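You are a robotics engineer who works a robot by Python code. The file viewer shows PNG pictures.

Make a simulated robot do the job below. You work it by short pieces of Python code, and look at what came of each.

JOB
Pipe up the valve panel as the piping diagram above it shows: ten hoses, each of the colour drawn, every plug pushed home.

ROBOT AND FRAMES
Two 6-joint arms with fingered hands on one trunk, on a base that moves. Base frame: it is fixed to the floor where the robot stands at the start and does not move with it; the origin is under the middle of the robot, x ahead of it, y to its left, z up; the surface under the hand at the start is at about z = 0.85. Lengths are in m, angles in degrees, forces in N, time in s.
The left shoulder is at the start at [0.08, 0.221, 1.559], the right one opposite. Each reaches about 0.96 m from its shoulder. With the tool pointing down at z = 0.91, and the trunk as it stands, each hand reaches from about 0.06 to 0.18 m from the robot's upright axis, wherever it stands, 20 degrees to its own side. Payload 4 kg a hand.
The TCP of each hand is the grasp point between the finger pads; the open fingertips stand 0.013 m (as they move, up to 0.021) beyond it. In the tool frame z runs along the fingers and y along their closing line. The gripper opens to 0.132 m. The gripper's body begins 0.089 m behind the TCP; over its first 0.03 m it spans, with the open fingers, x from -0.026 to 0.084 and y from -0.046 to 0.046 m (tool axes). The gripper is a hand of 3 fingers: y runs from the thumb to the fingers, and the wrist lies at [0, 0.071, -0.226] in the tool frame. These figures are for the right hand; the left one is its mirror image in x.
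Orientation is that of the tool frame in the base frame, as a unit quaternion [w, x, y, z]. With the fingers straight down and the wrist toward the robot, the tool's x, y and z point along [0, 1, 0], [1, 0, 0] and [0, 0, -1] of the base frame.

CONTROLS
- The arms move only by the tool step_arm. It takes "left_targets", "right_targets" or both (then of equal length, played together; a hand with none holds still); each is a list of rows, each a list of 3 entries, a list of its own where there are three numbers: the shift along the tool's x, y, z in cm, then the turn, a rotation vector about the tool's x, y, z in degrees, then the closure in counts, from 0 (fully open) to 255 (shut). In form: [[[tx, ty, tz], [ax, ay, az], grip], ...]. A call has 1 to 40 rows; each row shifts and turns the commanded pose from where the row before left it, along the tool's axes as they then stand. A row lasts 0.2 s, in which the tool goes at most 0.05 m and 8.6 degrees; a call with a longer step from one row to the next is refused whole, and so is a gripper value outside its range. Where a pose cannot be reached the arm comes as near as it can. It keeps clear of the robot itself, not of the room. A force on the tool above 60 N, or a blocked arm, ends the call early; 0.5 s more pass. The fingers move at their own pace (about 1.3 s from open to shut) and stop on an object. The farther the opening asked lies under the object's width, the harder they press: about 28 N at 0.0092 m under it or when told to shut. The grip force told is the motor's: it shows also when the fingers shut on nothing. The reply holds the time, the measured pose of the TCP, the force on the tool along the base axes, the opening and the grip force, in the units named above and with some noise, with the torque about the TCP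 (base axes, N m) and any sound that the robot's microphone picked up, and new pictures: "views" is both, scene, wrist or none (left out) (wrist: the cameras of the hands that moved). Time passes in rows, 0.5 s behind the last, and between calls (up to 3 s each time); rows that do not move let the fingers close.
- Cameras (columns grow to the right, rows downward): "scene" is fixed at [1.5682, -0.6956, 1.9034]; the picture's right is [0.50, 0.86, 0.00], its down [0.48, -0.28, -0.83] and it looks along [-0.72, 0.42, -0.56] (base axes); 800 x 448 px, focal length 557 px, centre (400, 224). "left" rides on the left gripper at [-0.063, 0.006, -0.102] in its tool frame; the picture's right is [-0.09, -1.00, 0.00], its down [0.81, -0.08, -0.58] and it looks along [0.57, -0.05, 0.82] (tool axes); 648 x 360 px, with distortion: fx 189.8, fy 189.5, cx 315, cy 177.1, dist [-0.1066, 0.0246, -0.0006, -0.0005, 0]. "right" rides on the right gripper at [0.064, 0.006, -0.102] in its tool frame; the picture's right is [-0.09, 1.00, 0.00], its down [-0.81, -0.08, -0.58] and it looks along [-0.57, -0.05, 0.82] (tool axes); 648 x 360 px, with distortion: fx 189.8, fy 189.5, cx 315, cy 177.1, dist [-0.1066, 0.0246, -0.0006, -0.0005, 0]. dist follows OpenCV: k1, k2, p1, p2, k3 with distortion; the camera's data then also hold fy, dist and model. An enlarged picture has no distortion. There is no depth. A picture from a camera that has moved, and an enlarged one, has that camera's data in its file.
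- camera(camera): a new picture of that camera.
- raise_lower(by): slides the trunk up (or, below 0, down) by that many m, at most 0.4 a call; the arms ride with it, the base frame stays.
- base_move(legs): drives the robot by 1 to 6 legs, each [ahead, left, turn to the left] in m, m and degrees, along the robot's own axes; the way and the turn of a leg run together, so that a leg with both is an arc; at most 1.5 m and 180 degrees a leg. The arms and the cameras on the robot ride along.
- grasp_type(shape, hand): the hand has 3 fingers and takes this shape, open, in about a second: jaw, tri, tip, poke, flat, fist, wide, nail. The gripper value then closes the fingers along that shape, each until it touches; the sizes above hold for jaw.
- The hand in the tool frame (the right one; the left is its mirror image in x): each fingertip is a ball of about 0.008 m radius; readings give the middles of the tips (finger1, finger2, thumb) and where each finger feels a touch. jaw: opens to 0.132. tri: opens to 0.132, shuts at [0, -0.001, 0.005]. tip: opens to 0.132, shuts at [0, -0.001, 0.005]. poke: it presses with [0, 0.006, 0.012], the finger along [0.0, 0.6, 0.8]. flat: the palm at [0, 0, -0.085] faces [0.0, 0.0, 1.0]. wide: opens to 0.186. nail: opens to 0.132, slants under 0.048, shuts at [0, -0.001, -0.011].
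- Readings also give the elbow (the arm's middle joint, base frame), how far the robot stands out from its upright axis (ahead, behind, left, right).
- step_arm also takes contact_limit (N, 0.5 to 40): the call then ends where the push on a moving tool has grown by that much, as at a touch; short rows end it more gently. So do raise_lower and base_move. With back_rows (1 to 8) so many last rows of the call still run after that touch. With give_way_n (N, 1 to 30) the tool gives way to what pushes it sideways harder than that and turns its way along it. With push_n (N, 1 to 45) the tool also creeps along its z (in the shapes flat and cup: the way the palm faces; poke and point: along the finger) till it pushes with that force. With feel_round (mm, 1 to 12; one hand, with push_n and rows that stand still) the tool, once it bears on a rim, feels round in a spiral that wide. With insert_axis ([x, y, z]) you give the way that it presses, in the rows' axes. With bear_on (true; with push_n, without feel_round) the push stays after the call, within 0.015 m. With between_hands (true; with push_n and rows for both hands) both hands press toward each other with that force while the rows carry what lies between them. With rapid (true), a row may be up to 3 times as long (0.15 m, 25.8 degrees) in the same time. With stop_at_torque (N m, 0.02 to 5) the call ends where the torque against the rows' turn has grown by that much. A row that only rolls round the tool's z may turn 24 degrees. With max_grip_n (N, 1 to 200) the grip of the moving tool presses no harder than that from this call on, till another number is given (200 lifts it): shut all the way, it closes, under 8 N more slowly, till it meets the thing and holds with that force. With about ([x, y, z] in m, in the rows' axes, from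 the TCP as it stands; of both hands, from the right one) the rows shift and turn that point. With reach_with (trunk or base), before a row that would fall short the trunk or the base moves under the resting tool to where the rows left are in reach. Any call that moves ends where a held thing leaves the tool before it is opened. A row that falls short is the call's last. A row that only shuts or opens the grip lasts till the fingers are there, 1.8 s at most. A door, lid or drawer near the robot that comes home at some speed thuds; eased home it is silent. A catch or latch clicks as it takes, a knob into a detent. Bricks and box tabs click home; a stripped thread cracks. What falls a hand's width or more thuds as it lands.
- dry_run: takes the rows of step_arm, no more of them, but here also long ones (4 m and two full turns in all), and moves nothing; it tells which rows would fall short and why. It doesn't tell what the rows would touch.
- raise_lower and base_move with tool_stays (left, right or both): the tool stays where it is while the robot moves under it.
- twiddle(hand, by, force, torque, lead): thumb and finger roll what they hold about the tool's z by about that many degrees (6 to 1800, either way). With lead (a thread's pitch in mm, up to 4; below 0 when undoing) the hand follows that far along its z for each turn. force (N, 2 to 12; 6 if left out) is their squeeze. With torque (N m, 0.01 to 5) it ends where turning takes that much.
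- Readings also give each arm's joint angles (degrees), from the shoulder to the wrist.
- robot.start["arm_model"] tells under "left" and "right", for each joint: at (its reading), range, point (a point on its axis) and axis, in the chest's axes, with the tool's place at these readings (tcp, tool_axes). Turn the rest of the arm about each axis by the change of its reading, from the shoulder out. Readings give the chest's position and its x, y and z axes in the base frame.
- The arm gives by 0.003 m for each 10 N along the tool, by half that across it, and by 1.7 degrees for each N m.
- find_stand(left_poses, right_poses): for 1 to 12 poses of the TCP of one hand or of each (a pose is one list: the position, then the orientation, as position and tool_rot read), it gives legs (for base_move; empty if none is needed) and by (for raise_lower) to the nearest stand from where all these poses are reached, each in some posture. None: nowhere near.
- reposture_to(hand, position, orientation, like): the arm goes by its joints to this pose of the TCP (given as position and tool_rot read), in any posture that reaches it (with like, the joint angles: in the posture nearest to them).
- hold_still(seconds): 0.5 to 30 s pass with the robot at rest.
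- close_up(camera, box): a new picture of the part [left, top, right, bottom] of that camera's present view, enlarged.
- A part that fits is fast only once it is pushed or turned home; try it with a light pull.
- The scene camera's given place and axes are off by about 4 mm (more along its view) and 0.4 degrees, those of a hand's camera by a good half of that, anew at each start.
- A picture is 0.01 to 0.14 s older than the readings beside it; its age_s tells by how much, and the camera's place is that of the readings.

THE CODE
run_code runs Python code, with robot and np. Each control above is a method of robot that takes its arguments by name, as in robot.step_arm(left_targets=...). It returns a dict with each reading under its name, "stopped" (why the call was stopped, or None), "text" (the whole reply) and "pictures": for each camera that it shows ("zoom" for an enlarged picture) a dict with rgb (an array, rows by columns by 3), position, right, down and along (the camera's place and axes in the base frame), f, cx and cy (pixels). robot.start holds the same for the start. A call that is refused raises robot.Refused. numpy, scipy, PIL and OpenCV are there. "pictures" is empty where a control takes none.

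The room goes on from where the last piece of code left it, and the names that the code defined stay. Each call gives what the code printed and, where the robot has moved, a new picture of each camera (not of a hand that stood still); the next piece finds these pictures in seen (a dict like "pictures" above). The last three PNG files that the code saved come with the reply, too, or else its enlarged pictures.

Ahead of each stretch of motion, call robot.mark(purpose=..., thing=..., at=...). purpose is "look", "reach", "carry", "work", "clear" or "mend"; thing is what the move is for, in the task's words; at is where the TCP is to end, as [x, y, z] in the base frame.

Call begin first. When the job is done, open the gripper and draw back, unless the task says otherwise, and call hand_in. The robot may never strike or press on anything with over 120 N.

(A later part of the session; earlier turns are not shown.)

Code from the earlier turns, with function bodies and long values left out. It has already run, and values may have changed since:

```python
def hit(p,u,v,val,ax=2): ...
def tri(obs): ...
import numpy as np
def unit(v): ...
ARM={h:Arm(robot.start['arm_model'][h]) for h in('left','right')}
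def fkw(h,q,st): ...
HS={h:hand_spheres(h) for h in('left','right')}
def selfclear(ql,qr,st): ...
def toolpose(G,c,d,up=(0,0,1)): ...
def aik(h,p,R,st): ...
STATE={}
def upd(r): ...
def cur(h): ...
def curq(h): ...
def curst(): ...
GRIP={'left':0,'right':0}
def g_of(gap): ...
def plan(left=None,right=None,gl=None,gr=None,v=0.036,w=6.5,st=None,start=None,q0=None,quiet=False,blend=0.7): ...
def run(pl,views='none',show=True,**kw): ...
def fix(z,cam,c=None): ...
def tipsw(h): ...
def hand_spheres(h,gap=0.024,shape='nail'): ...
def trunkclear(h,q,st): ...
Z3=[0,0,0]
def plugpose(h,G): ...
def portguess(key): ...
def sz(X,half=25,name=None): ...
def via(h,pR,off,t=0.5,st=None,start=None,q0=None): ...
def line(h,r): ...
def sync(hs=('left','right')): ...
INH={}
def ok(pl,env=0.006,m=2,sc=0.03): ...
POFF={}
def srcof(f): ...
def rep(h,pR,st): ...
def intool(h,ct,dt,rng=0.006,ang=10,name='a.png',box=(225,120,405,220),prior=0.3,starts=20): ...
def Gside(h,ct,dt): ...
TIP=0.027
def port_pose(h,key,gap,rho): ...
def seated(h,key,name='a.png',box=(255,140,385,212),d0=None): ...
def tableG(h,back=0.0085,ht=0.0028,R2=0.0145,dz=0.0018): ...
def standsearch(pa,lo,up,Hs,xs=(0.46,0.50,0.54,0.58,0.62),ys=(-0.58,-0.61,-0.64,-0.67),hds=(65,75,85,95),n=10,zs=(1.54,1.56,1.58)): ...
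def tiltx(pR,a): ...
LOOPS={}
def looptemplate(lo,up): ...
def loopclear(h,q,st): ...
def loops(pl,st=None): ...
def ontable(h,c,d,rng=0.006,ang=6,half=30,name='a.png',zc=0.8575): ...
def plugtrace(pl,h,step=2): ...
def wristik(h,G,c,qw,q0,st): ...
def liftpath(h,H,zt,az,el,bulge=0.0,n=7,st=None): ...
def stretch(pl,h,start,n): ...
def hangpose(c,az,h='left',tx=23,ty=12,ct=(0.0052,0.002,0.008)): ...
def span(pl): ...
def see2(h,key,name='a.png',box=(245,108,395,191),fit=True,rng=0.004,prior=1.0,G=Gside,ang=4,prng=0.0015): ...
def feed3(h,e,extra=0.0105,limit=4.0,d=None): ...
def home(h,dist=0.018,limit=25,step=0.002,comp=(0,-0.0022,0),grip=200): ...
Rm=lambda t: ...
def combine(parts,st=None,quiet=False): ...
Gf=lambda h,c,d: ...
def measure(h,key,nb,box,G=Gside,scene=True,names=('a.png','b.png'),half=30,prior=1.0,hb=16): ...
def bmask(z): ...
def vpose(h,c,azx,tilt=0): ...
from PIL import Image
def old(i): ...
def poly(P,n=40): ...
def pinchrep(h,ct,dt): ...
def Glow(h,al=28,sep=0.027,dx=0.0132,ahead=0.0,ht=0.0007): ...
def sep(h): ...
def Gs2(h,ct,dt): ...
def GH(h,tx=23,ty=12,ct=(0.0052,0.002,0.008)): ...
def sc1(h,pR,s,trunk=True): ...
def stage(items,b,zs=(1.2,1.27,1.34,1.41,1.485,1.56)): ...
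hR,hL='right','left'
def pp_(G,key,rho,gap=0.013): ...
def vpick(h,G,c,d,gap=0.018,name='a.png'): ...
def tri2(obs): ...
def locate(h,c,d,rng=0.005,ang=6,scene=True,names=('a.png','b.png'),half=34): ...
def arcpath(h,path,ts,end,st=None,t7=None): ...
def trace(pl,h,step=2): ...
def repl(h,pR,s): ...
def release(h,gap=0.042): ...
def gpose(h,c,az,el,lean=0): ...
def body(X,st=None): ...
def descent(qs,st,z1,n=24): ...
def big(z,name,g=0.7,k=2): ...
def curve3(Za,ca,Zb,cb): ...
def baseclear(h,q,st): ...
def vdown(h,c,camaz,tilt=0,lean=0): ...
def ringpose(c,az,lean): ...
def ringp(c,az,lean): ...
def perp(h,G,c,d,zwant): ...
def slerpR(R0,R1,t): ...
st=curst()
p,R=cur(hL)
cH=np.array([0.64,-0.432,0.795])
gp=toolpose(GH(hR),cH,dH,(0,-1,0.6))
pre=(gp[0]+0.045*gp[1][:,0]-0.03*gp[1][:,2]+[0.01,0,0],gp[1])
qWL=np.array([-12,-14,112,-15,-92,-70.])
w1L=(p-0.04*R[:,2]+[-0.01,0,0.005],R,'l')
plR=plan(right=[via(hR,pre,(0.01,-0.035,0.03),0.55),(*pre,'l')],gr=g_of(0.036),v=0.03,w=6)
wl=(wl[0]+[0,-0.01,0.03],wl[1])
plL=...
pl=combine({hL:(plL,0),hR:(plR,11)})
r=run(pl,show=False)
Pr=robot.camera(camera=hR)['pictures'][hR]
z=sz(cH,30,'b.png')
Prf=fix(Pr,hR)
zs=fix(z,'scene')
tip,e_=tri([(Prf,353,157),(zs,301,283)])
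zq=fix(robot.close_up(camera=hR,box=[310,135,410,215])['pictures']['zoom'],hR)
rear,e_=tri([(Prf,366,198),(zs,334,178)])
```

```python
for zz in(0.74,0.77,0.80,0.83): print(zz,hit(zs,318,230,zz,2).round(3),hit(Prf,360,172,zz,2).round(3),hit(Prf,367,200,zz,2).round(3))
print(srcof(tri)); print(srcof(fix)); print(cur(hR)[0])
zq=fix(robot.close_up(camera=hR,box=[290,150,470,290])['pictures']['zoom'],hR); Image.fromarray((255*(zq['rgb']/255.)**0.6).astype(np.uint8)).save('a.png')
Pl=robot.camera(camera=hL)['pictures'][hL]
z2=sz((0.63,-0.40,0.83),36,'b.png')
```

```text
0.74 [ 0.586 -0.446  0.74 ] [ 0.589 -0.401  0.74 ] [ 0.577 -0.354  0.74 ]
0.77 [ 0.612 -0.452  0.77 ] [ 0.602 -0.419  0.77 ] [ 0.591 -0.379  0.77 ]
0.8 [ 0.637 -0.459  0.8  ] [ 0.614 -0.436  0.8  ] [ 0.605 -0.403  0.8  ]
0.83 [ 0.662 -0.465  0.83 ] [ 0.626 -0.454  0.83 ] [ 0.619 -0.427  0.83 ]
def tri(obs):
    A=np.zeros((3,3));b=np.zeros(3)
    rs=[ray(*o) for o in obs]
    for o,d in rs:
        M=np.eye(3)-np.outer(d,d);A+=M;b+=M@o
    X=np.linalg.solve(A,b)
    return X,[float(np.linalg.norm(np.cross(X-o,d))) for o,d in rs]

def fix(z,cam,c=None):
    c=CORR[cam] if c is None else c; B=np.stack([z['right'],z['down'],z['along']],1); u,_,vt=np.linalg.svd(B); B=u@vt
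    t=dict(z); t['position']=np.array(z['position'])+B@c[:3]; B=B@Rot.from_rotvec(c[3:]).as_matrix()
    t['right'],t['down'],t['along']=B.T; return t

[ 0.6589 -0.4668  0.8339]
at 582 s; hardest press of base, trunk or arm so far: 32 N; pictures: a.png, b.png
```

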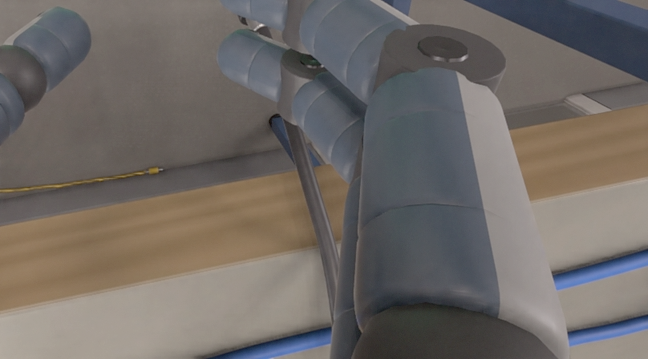

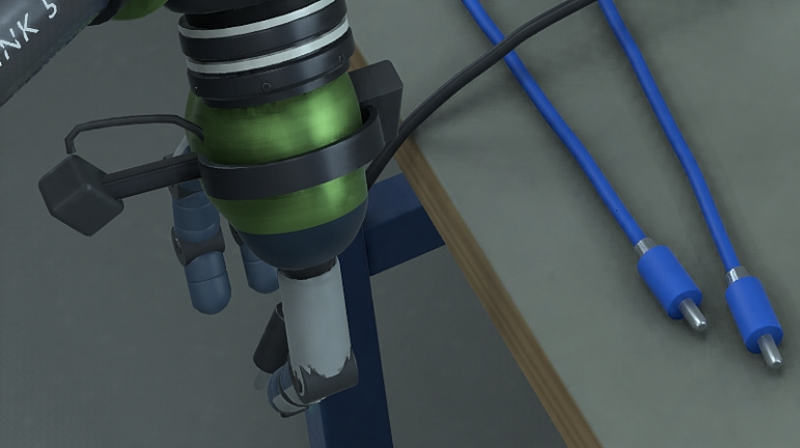

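```python
rear,e_=tri([(Prf,359.5,157),(zs,332,183)]); print(rear,e_)
t_=[hit(zs,301,283,zz,2) for zz in np.arange(0.72,0.82,0.001)]; t_=min(t_,key=lambda X:abs(np.linalg.norm(X-rear)-0.044)+0.5*abs(X[0]-rear[0])); dH=unit(t_-rear); cH=rear+0.017*dH; print(cH,dH)
gp=toolpose(GH(hR),cH,dH,(0,-1,0.6)); pre=(gp[0]+0.036*gp[1][:,0]-0.022*gp[1][:,2],gp[1]); st=curst(); print(rep(hR,gp,st),rep(hR,pre,st),pre[0])
```

```text
[ 0.6089 -0.4444  0.7861] [3.7243356832642735e-05, 3.7243356832748885e-05]
[ 0.609  -0.4507  0.7703] [ 0.0041 -0.3652 -0.9309]
[-42, -17, 95, -22, -96, -49] m19/J4 env 0.037 table tr 0.07 [-47, -22, 103, -21, -100, -45] m15/J4 env 0.074 table tr 0.08 [ 0.6172 -0.482   0.7986]
at 582 s; hardest press of base, trunk or arm so far: 32 N; pictures: none, as the robot has not moved
```

```python
pl=plan(right=[(pre[0]+[0.012,-0.004,0.012],pre[1],'l'),(*pre,'l')],gr=g_of(0.036),v=0.02,w=4); ok(pl)
r=run(pl,show=False); line(hR,r); sync()
A1,A2=locate(hR,cH,dH,rng=0.006,ang=8)
```

```text
right 5 rows {'margin': (9.6, 0, 'J4'), 'env': (0.06, 0, 2, 'table'), 'trunk': 0.077, 'jump': 7} end [ -47.  -22.  103.  -21. -100.  -45.]
arm-arm (0.158, 4)
right t 583.4 F [0.4, -1.7, -0.2] M [0.06, 0.03, -0.01] gap 0.0349 grip 0.0 tips [[0.012, 0.0272, 0.0062], [-0.0115, 0.0261, 0.0059], [-0.0008, -0.0277, 0.0036]] touch None  []
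hand  [ 0.6048 -0.4459  0.7602] [ 0.025 -0.505 -0.863] 0.47
joint [ 0.6051 -0.4472  0.7623] [ 0.022 -0.498 -0.867] 0.46
at 583 s; hardest press of base, trunk or arm so far: 32 N; pictures: scene, right, b.png, a.png
```

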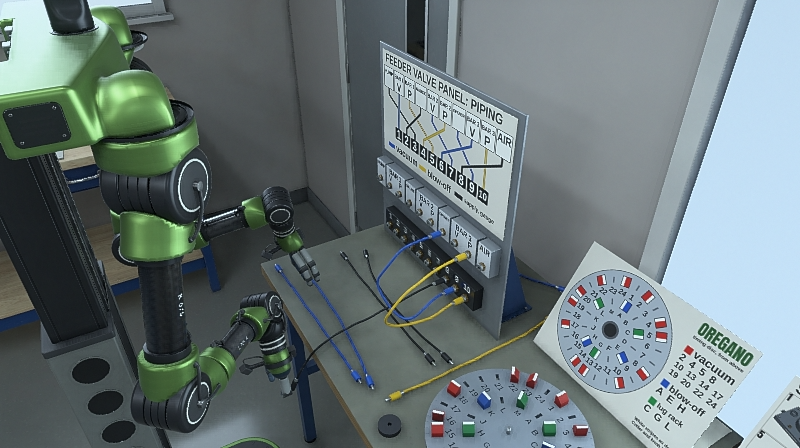

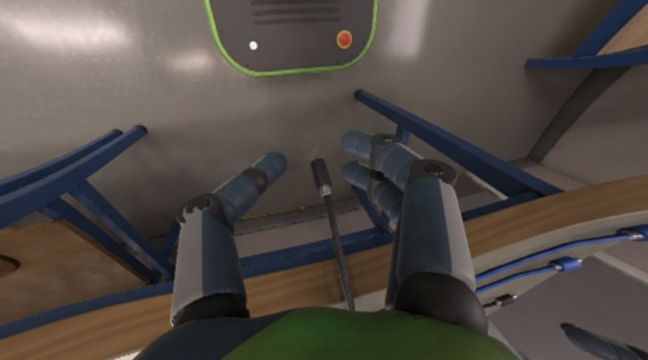

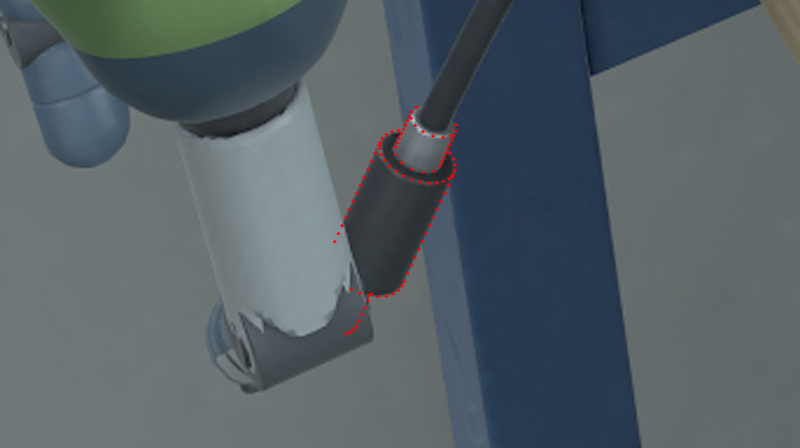

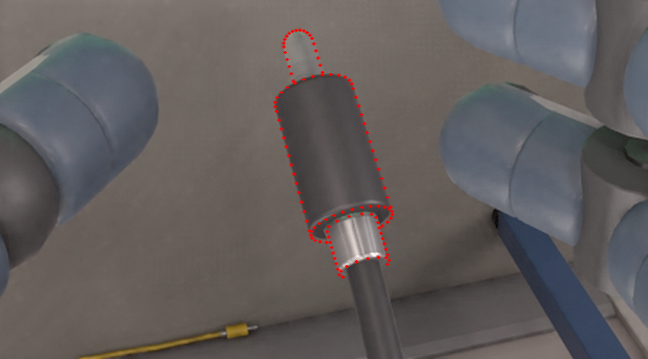

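```python
cH,dH=A2; gp=toolpose(GH(hR),cH,dH,(0,-1,0.6))
pl=plan(right=[(gp[0]+0.012*gp[1][:,0]-0.002*gp[1][:,2],gp[1],'l'),(gp[0],gp[1],'l')],gr=g_of(0.03),v=0.014,w=3); ok(pl)
r=run(pl,show=False); line(hR,r); sync((hR,)); p,R=cur(hR)
ctR,dtR,_=intool(hR,R.T@(cH-p),R.T@dH,rng=0.004,ang=5,box=(240,115,400,204)); pinchrep(hR,ctR,dtR); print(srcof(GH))
```

```text
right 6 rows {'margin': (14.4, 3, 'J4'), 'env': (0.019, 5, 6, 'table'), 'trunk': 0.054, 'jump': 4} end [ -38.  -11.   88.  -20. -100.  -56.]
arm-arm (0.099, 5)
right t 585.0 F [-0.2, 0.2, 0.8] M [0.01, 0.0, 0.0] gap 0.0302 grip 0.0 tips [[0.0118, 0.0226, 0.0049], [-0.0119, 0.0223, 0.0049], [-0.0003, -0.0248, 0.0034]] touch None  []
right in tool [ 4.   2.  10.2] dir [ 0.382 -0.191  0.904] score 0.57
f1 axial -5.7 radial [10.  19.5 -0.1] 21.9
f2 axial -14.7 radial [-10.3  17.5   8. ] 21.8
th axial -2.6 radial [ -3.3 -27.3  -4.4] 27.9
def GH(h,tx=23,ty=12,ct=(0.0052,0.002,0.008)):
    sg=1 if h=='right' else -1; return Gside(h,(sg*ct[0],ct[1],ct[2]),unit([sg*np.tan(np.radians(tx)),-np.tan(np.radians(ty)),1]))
at 585 s; hardest press of base, trunk or arm so far: 32 N; pictures: scene, right, a.png
```

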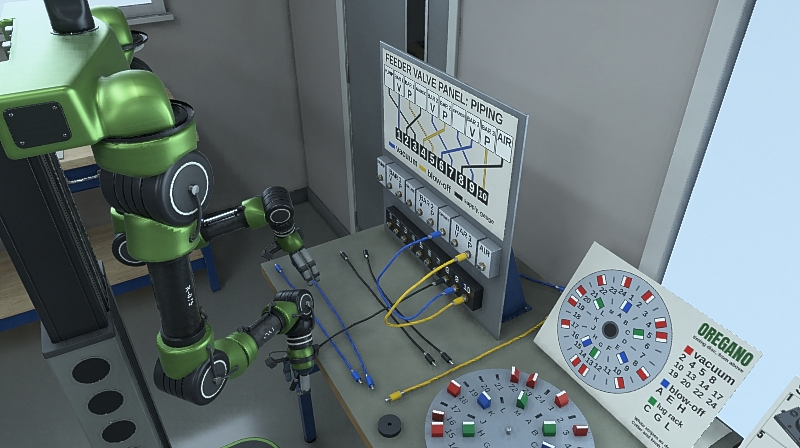

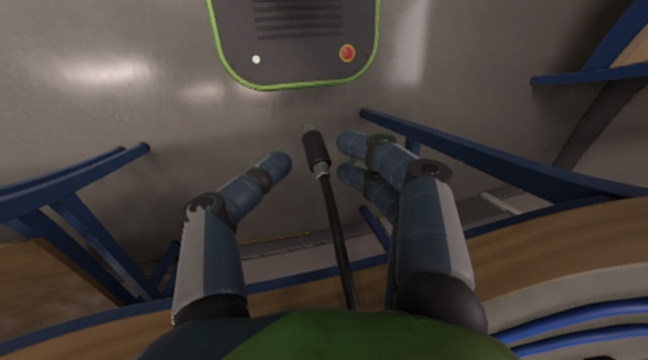

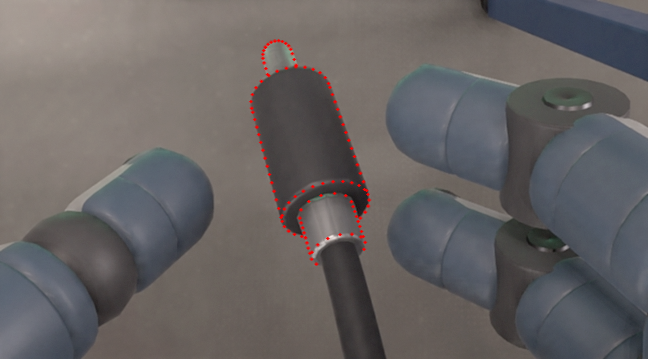

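```python
def tclose(h,ct,target=(0.0046,0.0022,0.0088)):
    sg=1 if h=='right' else -1; t=np.array([sg*target[0],target[1],target[2]]); mv=np.clip((np.array(ct)-t)*100,-0.4,0.4)
    GRIP[h]=255; r=upd(robot.step_arm(**{h+'_targets':[[mv.round(3).tolist(),Z3,g_of(0.02)],[Z3,Z3,255]]},max_grip_n=15)); line(h,r)
    box=(245,115,385,193)
    c_,d_,_=intool(h,(sg*0.0042,0.003,0.0075),(sg*0.28,-0.29,0.91),rng=0.003,ang=8,box=box); pinchrep(h,c_,d_)
    INH[h]=Gside(h,c_,d_); HS[h]=hand_spheres(h,0.008,'jaw'); sync((h,)); return c_,d_
ctR,dtR=tclose(hR,ctR); POFF['U9']=np.zeros(3)
st=curst()
for zt in(1.49,1.575):
    s=(*st[:3],zt)
    for rho in(-30,-50,-65): print(zt,rho,rep(hR,port_pose(hR,'U9',-0.014,rho),s),loopclear(hR,aik(hR,*port_pose(hR,'U9',-0.014,rho),s)[0],s))
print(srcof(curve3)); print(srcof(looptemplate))
```

```text
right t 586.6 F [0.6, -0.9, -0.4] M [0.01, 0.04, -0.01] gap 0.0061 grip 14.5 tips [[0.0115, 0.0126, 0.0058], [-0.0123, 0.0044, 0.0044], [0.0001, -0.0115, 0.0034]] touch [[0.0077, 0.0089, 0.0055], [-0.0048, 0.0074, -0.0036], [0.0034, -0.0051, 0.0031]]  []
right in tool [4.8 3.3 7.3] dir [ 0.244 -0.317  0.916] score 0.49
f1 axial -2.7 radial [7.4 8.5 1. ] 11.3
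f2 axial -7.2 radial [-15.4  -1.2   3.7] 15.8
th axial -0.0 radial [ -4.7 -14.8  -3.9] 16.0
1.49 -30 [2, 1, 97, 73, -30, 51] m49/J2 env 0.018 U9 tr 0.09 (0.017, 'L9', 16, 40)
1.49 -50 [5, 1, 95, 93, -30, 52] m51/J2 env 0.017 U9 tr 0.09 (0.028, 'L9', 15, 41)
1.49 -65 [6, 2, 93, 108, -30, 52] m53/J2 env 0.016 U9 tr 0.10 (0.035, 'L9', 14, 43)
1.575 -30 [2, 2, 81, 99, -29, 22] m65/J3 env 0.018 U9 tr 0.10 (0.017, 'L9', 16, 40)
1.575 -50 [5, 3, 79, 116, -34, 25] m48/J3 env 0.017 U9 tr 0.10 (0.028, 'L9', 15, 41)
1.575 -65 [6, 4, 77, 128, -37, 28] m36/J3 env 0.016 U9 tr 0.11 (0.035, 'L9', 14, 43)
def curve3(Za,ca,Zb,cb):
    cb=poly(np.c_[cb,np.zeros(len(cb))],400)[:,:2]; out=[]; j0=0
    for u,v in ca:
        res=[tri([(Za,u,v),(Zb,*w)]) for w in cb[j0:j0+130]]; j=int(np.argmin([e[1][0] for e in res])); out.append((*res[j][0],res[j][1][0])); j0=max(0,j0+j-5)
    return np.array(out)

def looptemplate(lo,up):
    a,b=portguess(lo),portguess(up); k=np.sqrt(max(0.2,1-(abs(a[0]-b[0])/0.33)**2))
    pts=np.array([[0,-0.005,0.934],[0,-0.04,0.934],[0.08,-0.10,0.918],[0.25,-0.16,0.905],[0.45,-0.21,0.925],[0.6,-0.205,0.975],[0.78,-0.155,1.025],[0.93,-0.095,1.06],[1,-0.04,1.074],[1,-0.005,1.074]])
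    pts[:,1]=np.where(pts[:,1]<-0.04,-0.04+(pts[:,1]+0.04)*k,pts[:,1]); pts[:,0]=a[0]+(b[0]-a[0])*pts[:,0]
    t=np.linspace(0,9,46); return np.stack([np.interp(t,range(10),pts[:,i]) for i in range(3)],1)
at 587 s; hardest press of base, trunk or arm so far: 32 N; pictures: scene, right, a.png
```

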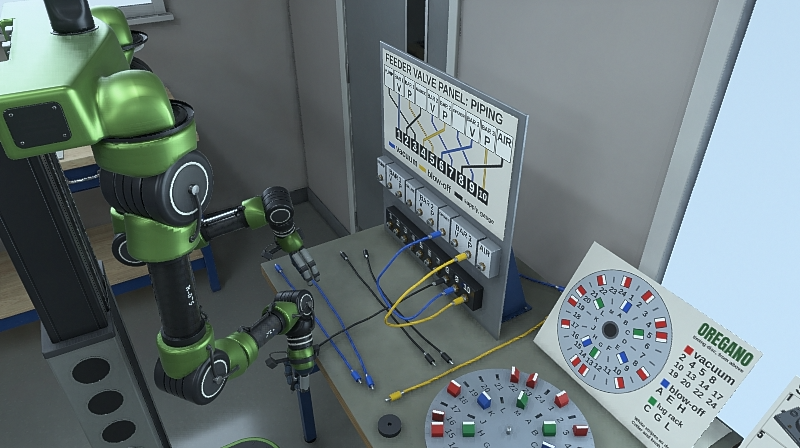

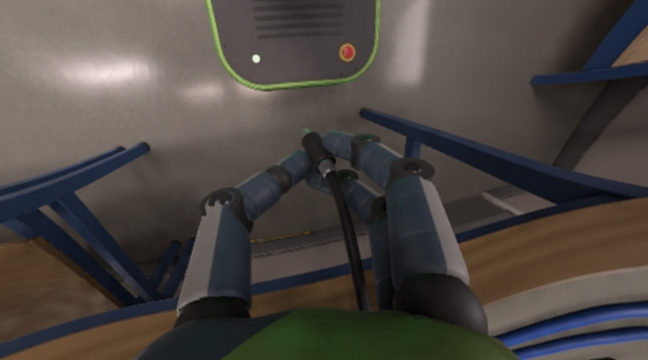

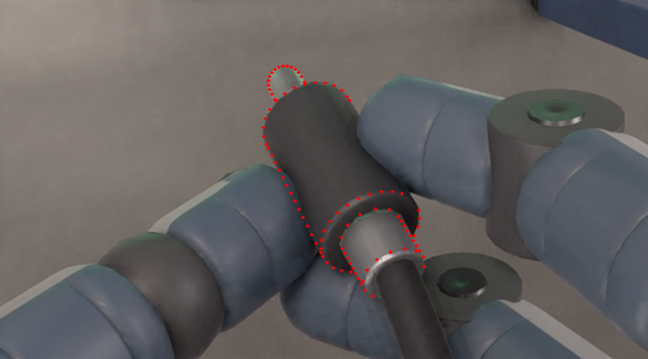

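```python
LOOPS.pop('L7',None); rho=-55; st=curst()
tR=port_pose(hR,'U9',0.024,rho); cT=portguess('U9')-[0,TIP+0.024,0]; c0,d0,_=plugpose(hR,INH[hR]); print(c0,d0)
pth=[(0.62,-0.452,0.83),(0.66,-0.435,0.91),(0.72,-0.385,0.985),(0.775,-0.30,1.045),(0.795,-0.20,1.075),(0.78,-0.115,1.078),cT]
W=arcpath(hR,pth,(0.06,0.2,0.42,0.65,0.85,0.97,1),tR)
pl=plan(right=W,v=0.034,w=8,blend=1.2); trace(pl,hR,3); loops(pl)
anchor=portguess('L7')-[0,0.035,0]
def reachof(pl,h,anchor):
    o=[]
    for p_,R_ in pl['poses'][h]:
        F=R_@INH[h][0].T; o.append(int(1e3*np.linalg.norm(p_-F@INH[h][1]-0.021*F[:,0]-anchor)))
    print('from anchor',o)
reachof(pl,hR,anchor)
```

```text
[ 0.6038 -0.4464  0.7645] [ 0.1403 -0.3641 -0.9207]
right 34 rows {'margin': (14.7, 16, 'J2'), 'env': (0.022, 0, 6, 'table'), 'trunk': -0.063, 'jump': 8} end [  6.  -4. 101.  97. -31.  53.]
arm-arm (0.107, 0)
0 [ 0.605 -0.447  0.771] d [ 0.11 -0.35 -0.93] hose side [ 0.01  0.99 -0.11] [-37, -13, 91, -19, -100, -55]
3 [ 0.622 -0.45   0.832] d [-0.16 -0.2  -0.97] hose side [0.27 0.96 0.  ] [-28, -26, 111, -11, -96, -47]
6 [ 0.644 -0.442  0.878] d [-0.37 -0.03 -0.93] hose side [0.59 0.8  0.  ] [-16, -34, 122, -3, -91, -39]
9 [ 0.666 -0.429  0.918] d [-0.5   0.2  -0.84] hose side [ 0.83  0.55 -0.08] [-3, -41, 128, 7, -85, -32]
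12 [ 0.69  -0.409  0.949] d [-0.54  0.43 -0.72] hose side [ 0.94  0.23 -0.23] [9, -44, 130, 18, -80, -25]
15 [ 0.715 -0.388  0.979] d [-0.48  0.65 -0.58] hose side [ 0.9  -0.08 -0.42] [15, -47, 132, 28, -73, -14]
18 [ 0.741 -0.351  1.009] d [-0.4   0.82 -0.4 ] hose side [ 0.71 -0.27 -0.65] [21, -45, 131, 42, -69, -4]
21 [ 0.768 -0.31   1.038] d [-0.25  0.94 -0.22] hose side [ 0.4  -0.35 -0.85] [19, -41, 130, 54, -59, 11]
24 [ 0.784 -0.256  1.058] d [-0.14  0.99 -0.08] hose side [ 0.01 -0.32 -0.95] [16, -34, 126, 67, -51, 26]
27 [ 0.792 -0.196  1.074] d [-0.03  1.    0.01] hose side [-0.38 -0.25 -0.89] [13, -25, 120, 79, -41, 38]
30 [ 0.78  -0.118  1.077] d [0.02 1.   0.02] hose side [-0.7  -0.22 -0.68] [9, -14, 110, 91, -34, 50]
33 [ 0.763 -0.057  1.074] d [0. 1. 0.] hose side [-0.79 -0.24 -0.56] [6, -4, 101, 97, -31, 53]
33 [ 0.763 -0.057  1.074] d [0. 1. 0.] hose side [-0.79 -0.24 -0.56] [6, -4, 101, 97, -31, 53]
right loops (0.033, 'L9', 14, 39) row 33 [163, 177, 193, 205, 214, 213, 212, 209, 203, 197, 191, 186, 182, 178, 176, 170, 162, 152, 144, 136, 127, 119, 112, 105, 99, 94, 89, 82, 75, 66, 55, 45, 36, 33]
from anchor [424, 421, 417, 413, 410, 406, 403, 402, 399, 397, 393, 390, 387, 384, 382, 380, 376, 369, 362, 356, 350, 344, 336, 326, 315, 305, 295, 282, 268, 251, 234, 218, 206, 203]
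at 587 s; hardest press of base, trunk or arm so far: 32 N; pictures: none, as the robot has not moved
```

```python
def simst(dz):
    st_=curst(); s=(*st_[:3],st_[3]+dz); return s,{h:(cur(h)[0]+[0,0,dz],cur(h)[1]) for h in ARM},{h:curq(h) for h in ARM}
dz=1.575-curst()[3]; s2,start,q0s=simst(dz)
pth=[(0.615,-0.42,0.915),(0.64,-0.355,0.995),(0.69,-0.29,1.06),(0.755,-0.225,1.095),(0.785,-0.16,1.09),(0.775,-0.10,1.078),cT]
W=arcpath(hR,pth,(0.1,0.3,0.55,0.77,0.91,0.98,1),tR,st=s2)
pl=plan(right=W,v=0.034,w=8,blend=1.2,st=s2,start=start,q0=q0s); trace(pl,hR,3); loops(pl,s2); reachof(pl,hR,anchor); print([round(trunkclear(hR,q,s2),2) for q in pl['QQ'][hR]])
```

```text
right 32 rows {'margin': (15.1, 0, 'J4'), 'env': (0.041, 0, 2, 'table'), 'trunk': -0.019, 'jump': 5} end [  6.  -3.  85. 118. -35.  28.]
arm-arm (0.105, 0)
0 [ 0.604 -0.445  0.854] d [ 0.11 -0.36 -0.93] hose side [ 0.01  0.99 -0.12] [-37, -12, 90, -19, -100, -55]
3 [ 0.612 -0.427  0.898] d [-0.18 -0.25 -0.95] hose side [ 0.29  0.95 -0.05] [-26, -20, 104, -9, -96, -49]
6 [ 0.622 -0.401  0.939] d [-0.45 -0.07 -0.89] hose side [ 0.58  0.81 -0.08] [-13, -26, 112, 3, -90, -43]
9 [ 0.633 -0.37   0.976] d [-0.63  0.17 -0.76] hose side [ 0.79  0.58 -0.2 ] [-3, -29, 116, 16, -85, -35]
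12 [ 0.65  -0.341  1.009] d [-0.7   0.41 -0.58] hose side [ 0.86  0.31 -0.4 ] [6, -32, 117, 30, -79, -28]
15 [ 0.672 -0.313  1.037] d [-0.68  0.63 -0.38] hose side [ 0.77  0.06 -0.64] [12, -33, 116, 45, -73, -19]
18 [ 0.697 -0.283  1.063] d [-0.55  0.81 -0.19] hose side [ 0.54 -0.13 -0.83] [13, -33, 114, 60, -65, -8]
21 [ 0.73  -0.25   1.082] d [-0.38  0.92 -0.03] hose side [ 0.18 -0.22 -0.96] [15, -30, 111, 76, -58, 1]
24 [ 0.762 -0.21   1.094] d [-0.18  0.98  0.05] hose side [-0.21 -0.24 -0.95] [13, -26, 108, 91, -48, 12]
27 [ 0.78  -0.151  1.088] d [-0.02  1.    0.05] hose side [-0.59 -0.22 -0.78] [11, -17, 100, 106, -40, 21]
30 [ 0.765 -0.065  1.075] d [0. 1. 0.] hose side [-0.79 -0.24 -0.57] [6, -4, 86, 118, -35, 28]
31 [ 0.763 -0.057  1.074] d [0. 1. 0.] hose side [-0.79 -0.24 -0.56] [6, -3, 85, 118, -35, 28]
right loops (0.033, 'L9', 14, 39) row 31 [171, 177, 181, 186, 184, 176, 167, 159, 152, 146, 140, 135, 127, 120, 114, 110, 107, 104, 102, 99, 97, 96, 94, 90, 85, 80, 77, 69, 58, 45, 36, 33]
from anchor [402, 396, 388, 382, 375, 367, 359, 352, 345, 339, 334, 329, 324, 320, 316, 313, 310, 308, 305, 301, 299, 297, 295, 292, 286, 278, 270, 257, 239, 219, 206, 203]
[np.float64(0.06), np.float64(0.06), np.float64(0.06), np.float64(0.06), np.float64(0.06), np.float64(0.06), np.float64(0.05), np.float64(0.04), np.float64(0.03), np.float64(0.03), np.float64(0.02), np.float64(0.01), np.float64(0.0), np.float64(-0.0), np.float64(-0.01), np.float64(-0.01), np.float64(-0.02), np.float64(-0.02), np.float64(-0.02), np.float64(-0.02), np.float64(-0.02), np.float64(-0.02), np.float64(-0.02), np.float64(-0.01), np.float64(-0.01), np.float64(-0.0), np.float64(0.0), np.float64(0.01), np.float64(0.02), np.float64(0.05), np.float64(0.06), np.float64(0.07)]
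at 587 s; hardest press of base, trunk or arm so far: 32 N; pictures: none, as the robot has not moved
```

```python
pth=[(0.598,-0.41,0.915),(0.595,-0.335,1.0),(0.62,-0.255,1.07),(0.69,-0.185,1.115),(0.76,-0.135,1.115),(0.775,-0.09,1.085),cT]
W=arcpath(hR,pth,(0.08,0.27,0.52,0.76,0.92,0.99,1),tR,st=s2)
pl=plan(right=W,v=0.034,w=8,blend=1.2,st=s2,start=start,q0=q0s); trace(pl,hR,3); loops(pl,s2); reachof(pl,hR,anchor); print([int(1e3*trunkclear(hR,q,s2)) for q in pl['QQ'][hR]])
print([int(1e3*selfclear(curq(hL),q,s2)) for q in pl['QQ'][hR]])
```

```text
right 32 rows {'margin': (15.1, 0, 'J4'), 'env': (0.041, 0, 2, 'table'), 'trunk': 0.011, 'jump': 5} end [  6.  -3.  85. 118. -35.  28.]
arm-arm (0.104, 0)
0 [ 0.603 -0.444  0.855] d [ 0.11 -0.36 -0.93] hose side [ 0.01  0.99 -0.12] [-37, -12, 90, -19, -100, -55]
3 [ 0.599 -0.414  0.907] d [-0.19 -0.23 -0.96] hose side [ 0.26  0.96 -0.02] [-27, -19, 105, -9, -96, -49]
6 [ 0.596 -0.376  0.953] d [-0.47 -0.05 -0.88] hose side [ 0.54  0.84 -0.06] [-16, -22, 112, 4, -90, -43]
9 [ 0.596 -0.337  0.996] d [-0.67  0.17 -0.72] hose side [ 0.74  0.64 -0.19] [-8, -25, 115, 18, -84, -34]
12 [ 0.605 -0.301  1.03 ] d [-0.77  0.37 -0.51] hose side [ 0.8   0.42 -0.43] [-2, -25, 114, 33, -78, -26]
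15 [ 0.617 -0.265  1.061] d [-0.76  0.58 -0.29] hose side [ 0.72  0.18 -0.67] [1, -25, 112, 48, -70, -15]
18 [ 0.643 -0.231  1.085] d [-0.66  0.74 -0.09] hose side [ 0.48 -0.01 -0.88] [4, -24, 110, 64, -64, -7]
21 [ 0.676 -0.199  1.106] d [-0.49  0.87  0.05] hose side [ 0.14 -0.14 -0.98] [5, -22, 108, 79, -56, 3]
24 [ 0.716 -0.166  1.115] d [-0.27  0.95  0.12] hose side [-0.24 -0.21 -0.95] [6, -19, 105, 94, -48, 12]
27 [ 0.759 -0.129  1.109] d [-0.07  0.99  0.1 ] hose side [-0.6  -0.21 -0.77] [8, -14, 100, 108, -40, 22]
30 [ 0.766 -0.064  1.077] d [0.01 1.   0.01] hose side [-0.79 -0.24 -0.56] [6, -4, 87, 118, -35, 28]
31 [ 0.763 -0.057  1.074] d [0. 1. 0.] hose side [-0.79 -0.24 -0.56] [6, -3, 85, 118, -35, 28]
right loops (0.033, 'L9', 14, 39) row 31 [171, 173, 177, 179, 170, 158, 147, 135, 124, 115, 106, 100, 94, 91, 89, 89, 88, 89, 88, 84, 77, 73, 69, 65, 62, 60, 60, 57, 52, 45, 37, 33]
from anchor [401, 391, 380, 369, 358, 347, 337, 327, 319, 310, 303, 295, 288, 282, 277, 272, 267, 263, 260, 257, 255, 254, 253, 252, 251, 251, 252, 247, 237, 221, 208, 203]
[55, 57, 59, 61, 59, 56, 51, 47, 43, 38, 33, 28, 24, 21, 19, 19, 17, 15, 13, 12, 11, 12, 12, 12, 11, 11, 12, 17, 28, 47, 64, 71]
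[104, 119, 141, 160, 158, 152, 145, 136, 129, 127, 128, 133, 141, 148, 151, 155, 157, 161, 168, 174, 181, 189, 200, 214, 228, 243, 258, 268, 277, 285, 289, 290]
at 587 s; hardest press of base, trunk or arm so far: 32 N; pictures: none, as the robot has not moved
```

```python
robot.mark(purpose='carry',thing='black hose plug to AIR',at=port_pose(hR,'U9',-0.014,rho)[0].tolist())
r=upd(robot.raise_lower(by=dz)); line(hR,r); sync()
W=arcpath(hR,pth,(0.08,0.27,0.52,0.76,0.92,0.99,1),tR)
pl=plan(right=W,v=0.034,w=8,blend=1.2); ok(pl)
dr=robot.dry_run(right_targets=pl['rows'][hR]); print(dr['text'][:400])
```

```text
right t 588.5 F [-1.0, -0.7, 0.4] M [0.0, 0.01, 0.01] gap 0.0043 grip 10.3 tips [[0.012, 0.0144, 0.0056], [-0.0117, -0.0002, 0.0022], [-0.0002, -0.0103, 0.0032]] touch [[0.0077, 0.0102, 0.0062], [-0.0045, 0.0025, 0.0002], [0.0022, -0.004, 0.0042]]  []
right 32 rows {'margin': (15.6, 0, 'J4'), 'env': (0.038, 0, 2, 'table'), 'trunk': 0.011, 'jump': 6} end [  6.  -3.  85. 118. -35.  28.]
arm-arm (0.102, 0)
every row is in reach
right fingertips at the last pose, as now bent (base frame): [[0.776, -0.061, 1.074], [0.748, -0.066, 1.073], [0.752, -0.059, 1.086]]
at 589 s; hardest press of base, trunk or arm so far: 32 N; pictures: scene, right, left
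```

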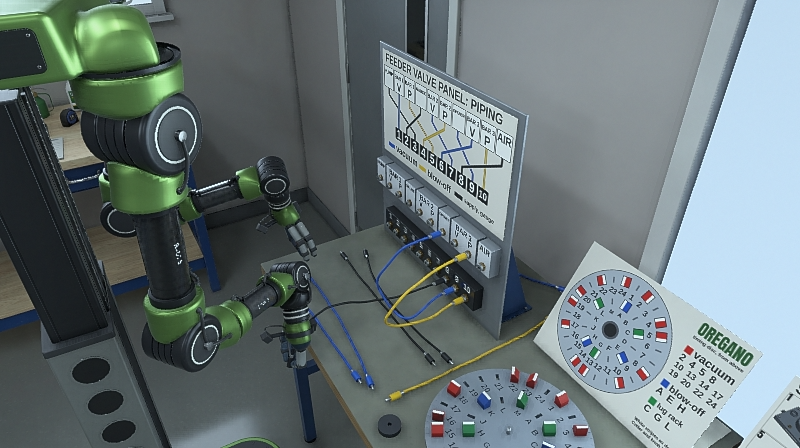

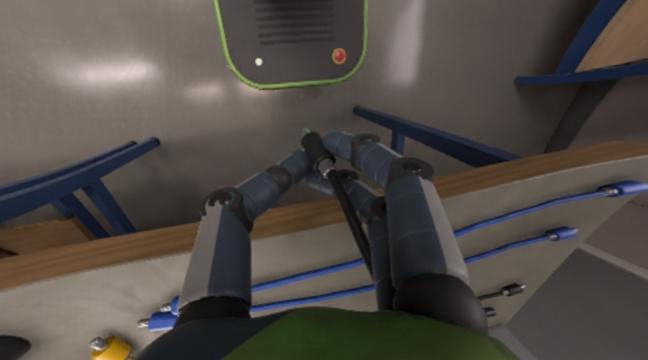

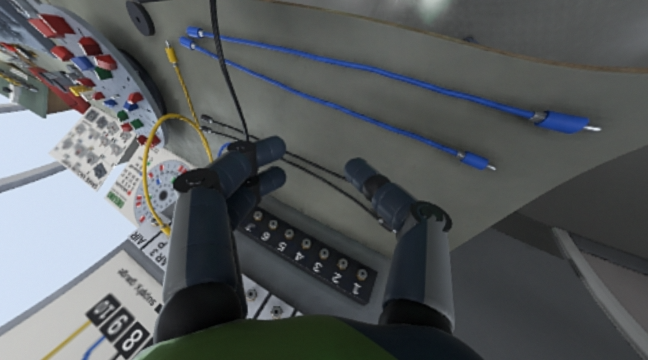

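```python
c_,d_,_=intool(hR,ctR,dtR,rng=0.004,ang=12,box=(245,115,385,193)); pinchrep(hR,c_,d_); sync((hR,)); print(STATE['right_grasp_force'],STATE.get('right_opening'), tipsw(hR) if False else '')
r=robot.camera(camera=hR); print([k for k in r if 'right' in k][:20])
```

```text
right in tool [4.6 3.2 8.1] dir [ 0.242 -0.329  0.913] score 0.53
f1 axial -4.2 radial [8.4 9.9 1.3] 13.0
f2 axial -8.2 radial [-14.3  -6.1   1.6] 15.6
th axial -1.2 radial [ -4.5 -13.8  -3.8] 15.1
10.3 None 
[]
at 589 s; hardest press of base, trunk or arm so far: 32 N; pictures: a.png
```

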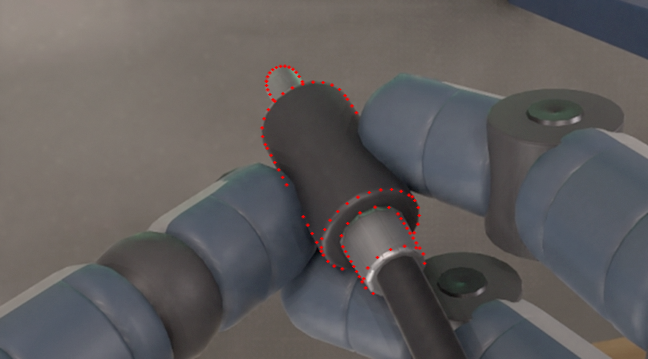

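```python
r=run(pl,show=False,max_grip_n=15); line(hR,r); sync()
e,e2=measure(hR,'U9',['U7'],(240,95,400,192))
z=sz((0.68,-0.13,1.0),50,'c.png')
```

```text
right t 595.4 F [-0.2, 0.3, -0.4] M [-0.01, 0.02, 0.04] gap 0.0037 grip 10.5 tips [[0.0118, 0.0137, 0.0072], [-0.0125, 0.0007, 0.0032], [0.0005, -0.0088, 0.0034]] touch [[0.0098, 0.0092, 0.0061], None, [0.0026, -0.0026, 0.0036]]  []
[('U9', [-1.4, -1.5], np.float64(0.82))]
right panel shift mm [-1.1 -0.9 -1. ] rot mrad [-0.  0.  0.] sd [2.4 6.8 3.8] rms 0.01
hand : in tool [5.9 2.9 7.3] [ 0.337 -0.323  0.884] 0.41 port [-1.1 -0.9 -1. ] 0.8 hole-tip [-4.1 24.6 -6.9] dir [4.1 4.3]
joint: in tool [5.9 3.1 6.6] [ 0.352 -0.326  0.877] 0.46 scene port 0.83 hole-tip [-4.5 25.4 -7.4] dir [4.7 5.1]
at 596 s; hardest press of base, trunk or arm so far: 32 N; pictures: scene, right, b.png, a.png, c.png
```

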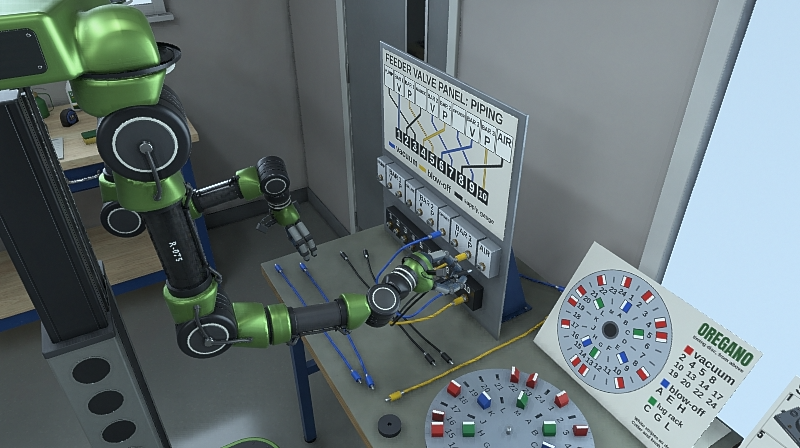

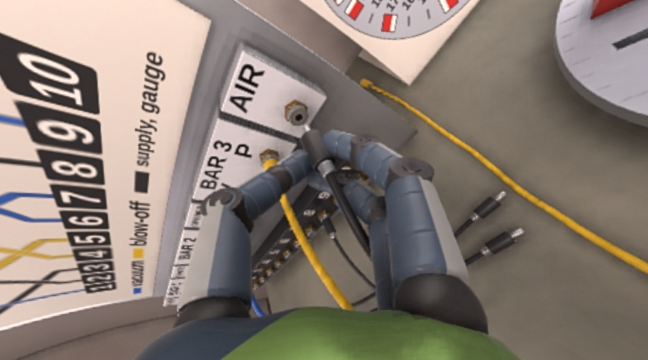

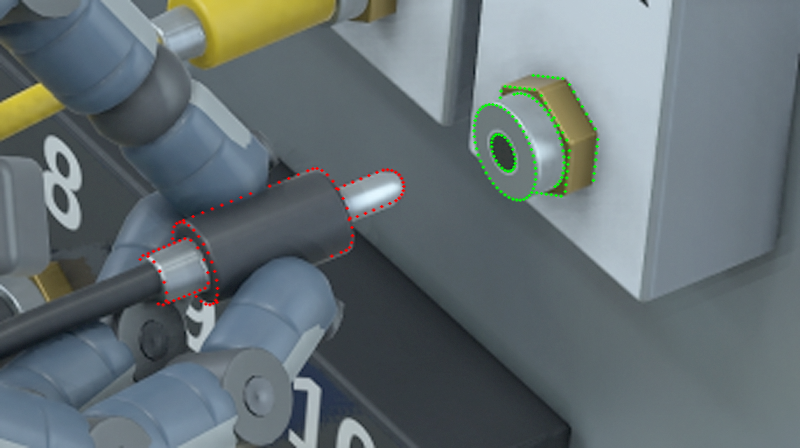

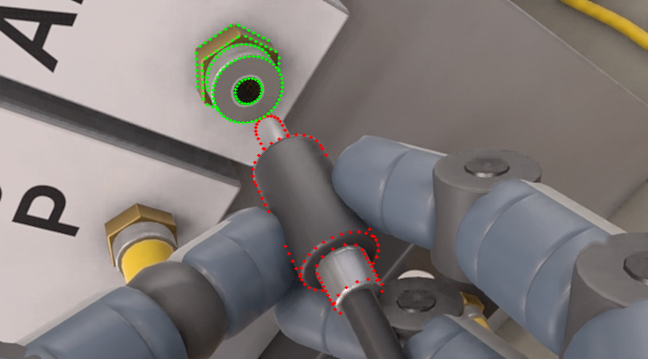

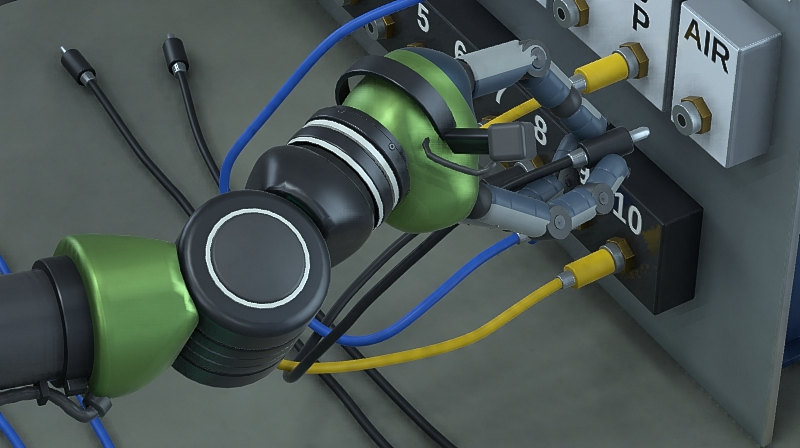

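```python
INH[hR]=Gside(hR,(0.0059,0.003,0.0069),unit((0.345,-0.324,0.88)))
tR=port_pose(hR,'U9',0.012,rho); pl=plan(right=[(*tR,'l')],v=0.008,w=2.5); ok(pl); loops(pl)
r=run(pl,show=False); line(hR,r); sync()
e,e2=measure(hR,'U9',['U7'],(240,95,400,192))
```

```text
right 5 rows {'margin': (47.1, 0, 'J3'), 'env': (0.044, 4, 14, 'U9'), 'trunk': 0.069, 'jump': 5} end [  8.  -0.  85. 105. -39.  42.]
arm-arm (0.291, 0)
right loops (0.03, 'L9', 14, 40) row 4 [35, 33, 32, 31, 30]
right t 597.9 F [-0.7, -0.5, 0.0] M [-0.01, 0.0, 0.0] gap 0.0038 grip 10.2 tips [[0.0118, 0.0137, 0.0072], [-0.0125, 0.0007, 0.0032], [0.0005, -0.0088, 0.0034]] touch [[0.0092, 0.0092, 0.0058], None, [0.0017, -0.0029, 0.0027]]  []
[('U9', [-1.8, -0.8], np.float64(0.8))]
right panel shift mm [-1.4 -0.8 -0.2] rot mrad [-0.  0.  0.] sd [2.8 6.2 4.3] rms 0.01
hand : in tool [5.8 2.8 7.7] [ 0.381 -0.328  0.864] 0.42 port [-1.4 -0.8 -0.2] 0.82 hole-tip [-0.3 11.6 -0.8] dir [1.5 1.4]
joint: in tool [5.4 2.9 7.6] [ 0.356 -0.321  0.878] 0.47 scene port 0.83 hole-tip [ 0.4 11.9  0.2] dir [ 0.6 -0.1]
at 598 s; hardest press of base, trunk or arm so far: 32 N; pictures: scene, right, b.png, a.png
```

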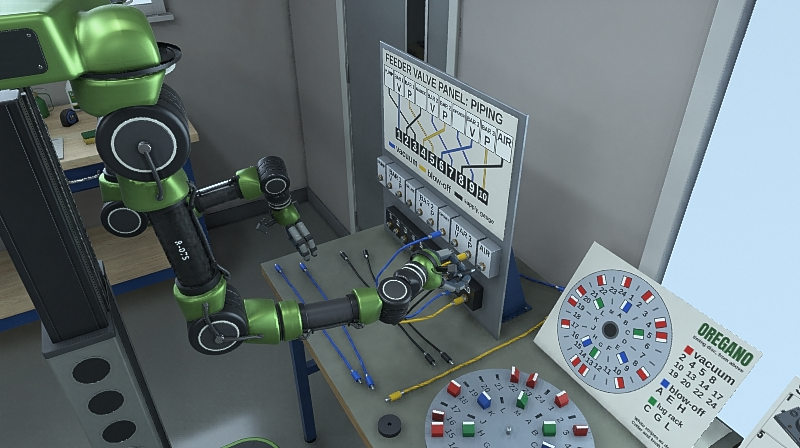

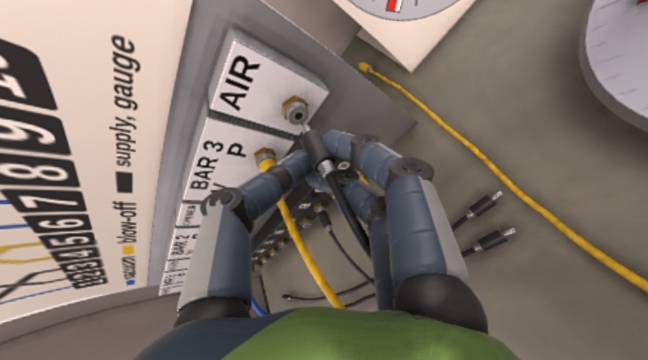

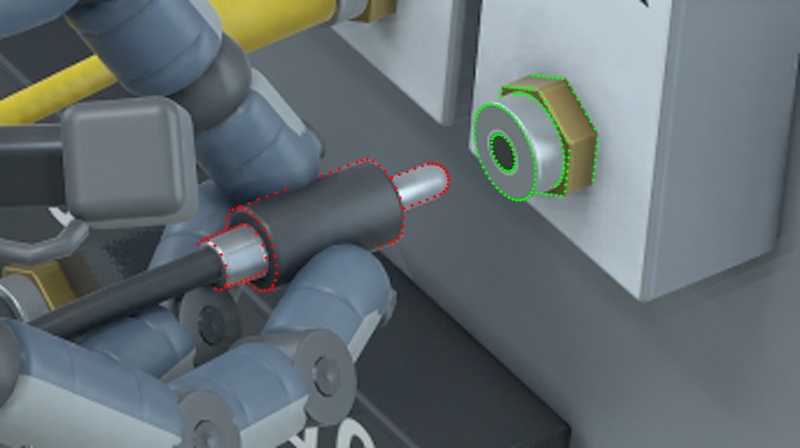

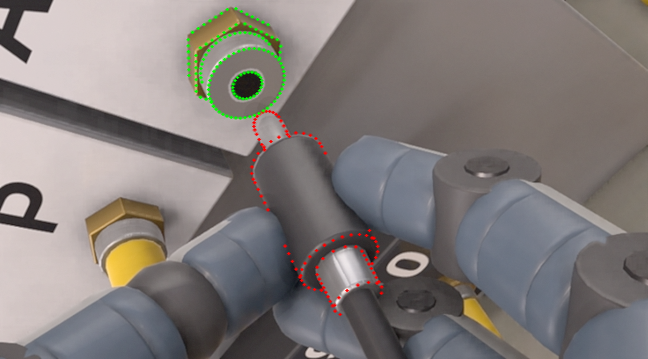

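```python
robot.mark(purpose='work',thing='black hose plug into AIR',at=port_pose(hR,'U9',-0.014,rho)[0].tolist())
r,sin=feed3(hR,0.35*e+0.65*e2)
g_,d,c=seated(hR,'U9',box=(245,108,395,191)); z=sz(portguess('U9')+[0,-0.02,0],16,'b.png')
```

```text
right t 600.6 F [0.0, 2.5, -0.3] M [0.06, 0.02, 0.01] gap 0.0037 grip 15.6 tips [[0.0126, 0.0137, 0.0064], [-0.0121, 0.0006, 0.0016], [-0.0006, -0.0073, 0.0014]] touch [[0.009, 0.0086, 0.0066], None, [0.0025, -0.0034, 0.0035]] stopped in row 10 (right hand): the force on the tool changed by as mu []
moved [ 0.2 18.8 -1.5] stem in about 6.9 rows 10
port [-2.   0.  -2.4] 0.84 | gap mm 6.4 tilt deg x,z [2.4 3.4] mouth [-0.   0.1] score 0.57 in tool [ 4.4  2.9 10.2]
at 601 s; hardest press of base, trunk or arm so far: 32 N; pictures: scene, right, a.png, b.png
```

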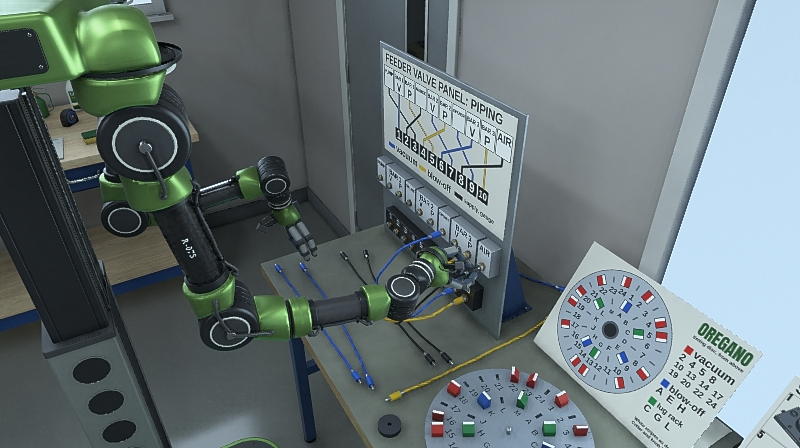

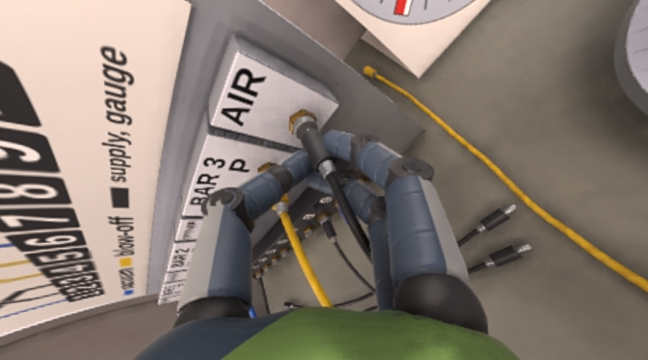

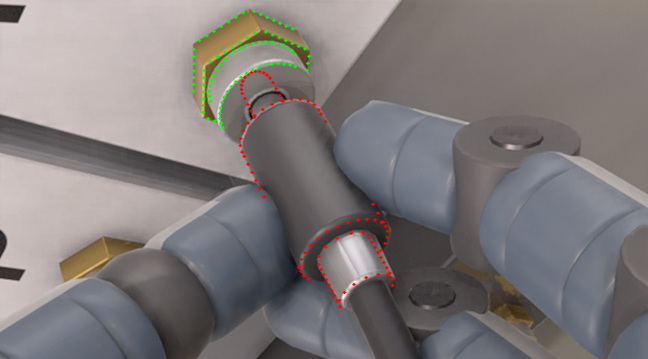

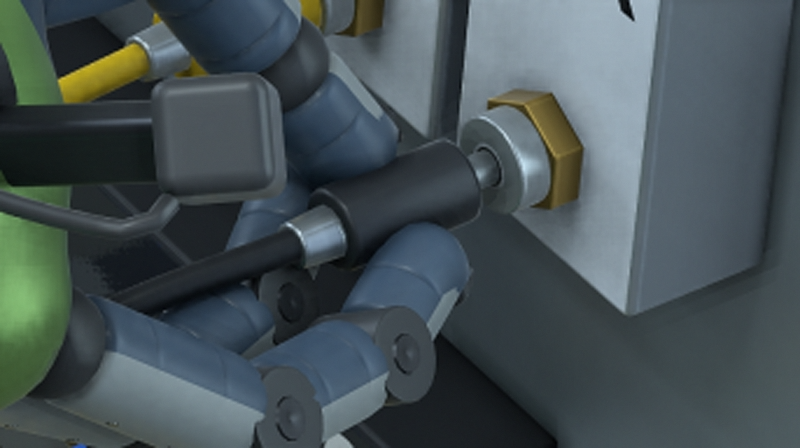

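```python
p,R=cur(hR)
r=home(hR,comp=tuple(np.array([0,-0.0015,0])+R.T@np.array([0.0004,0,0.0008])))
z=sz(portguess('U9')+[0,-0.02,0],16,'b.png')
```

```text
right t 603.0 F [0.7, -14.8, 1.2] M [-0.01, 0.0, -0.12] gap 0.0046 grip 27.8 tips [[0.0126, 0.0151, 0.0063], [-0.0116, -0.0018, 0.0011], [0.0, -0.0062, 0.0012]] touch [[0.0095, 0.0111, 0.0066], None, [0.001, -0.0024, 0.0022]]  ['heard: snap']
moved [-0.7 10.9  1.1] ['heard: snap']
at 603 s; hardest press of base, trunk or arm so far: 32 N; pictures: scene, right, b.png
```

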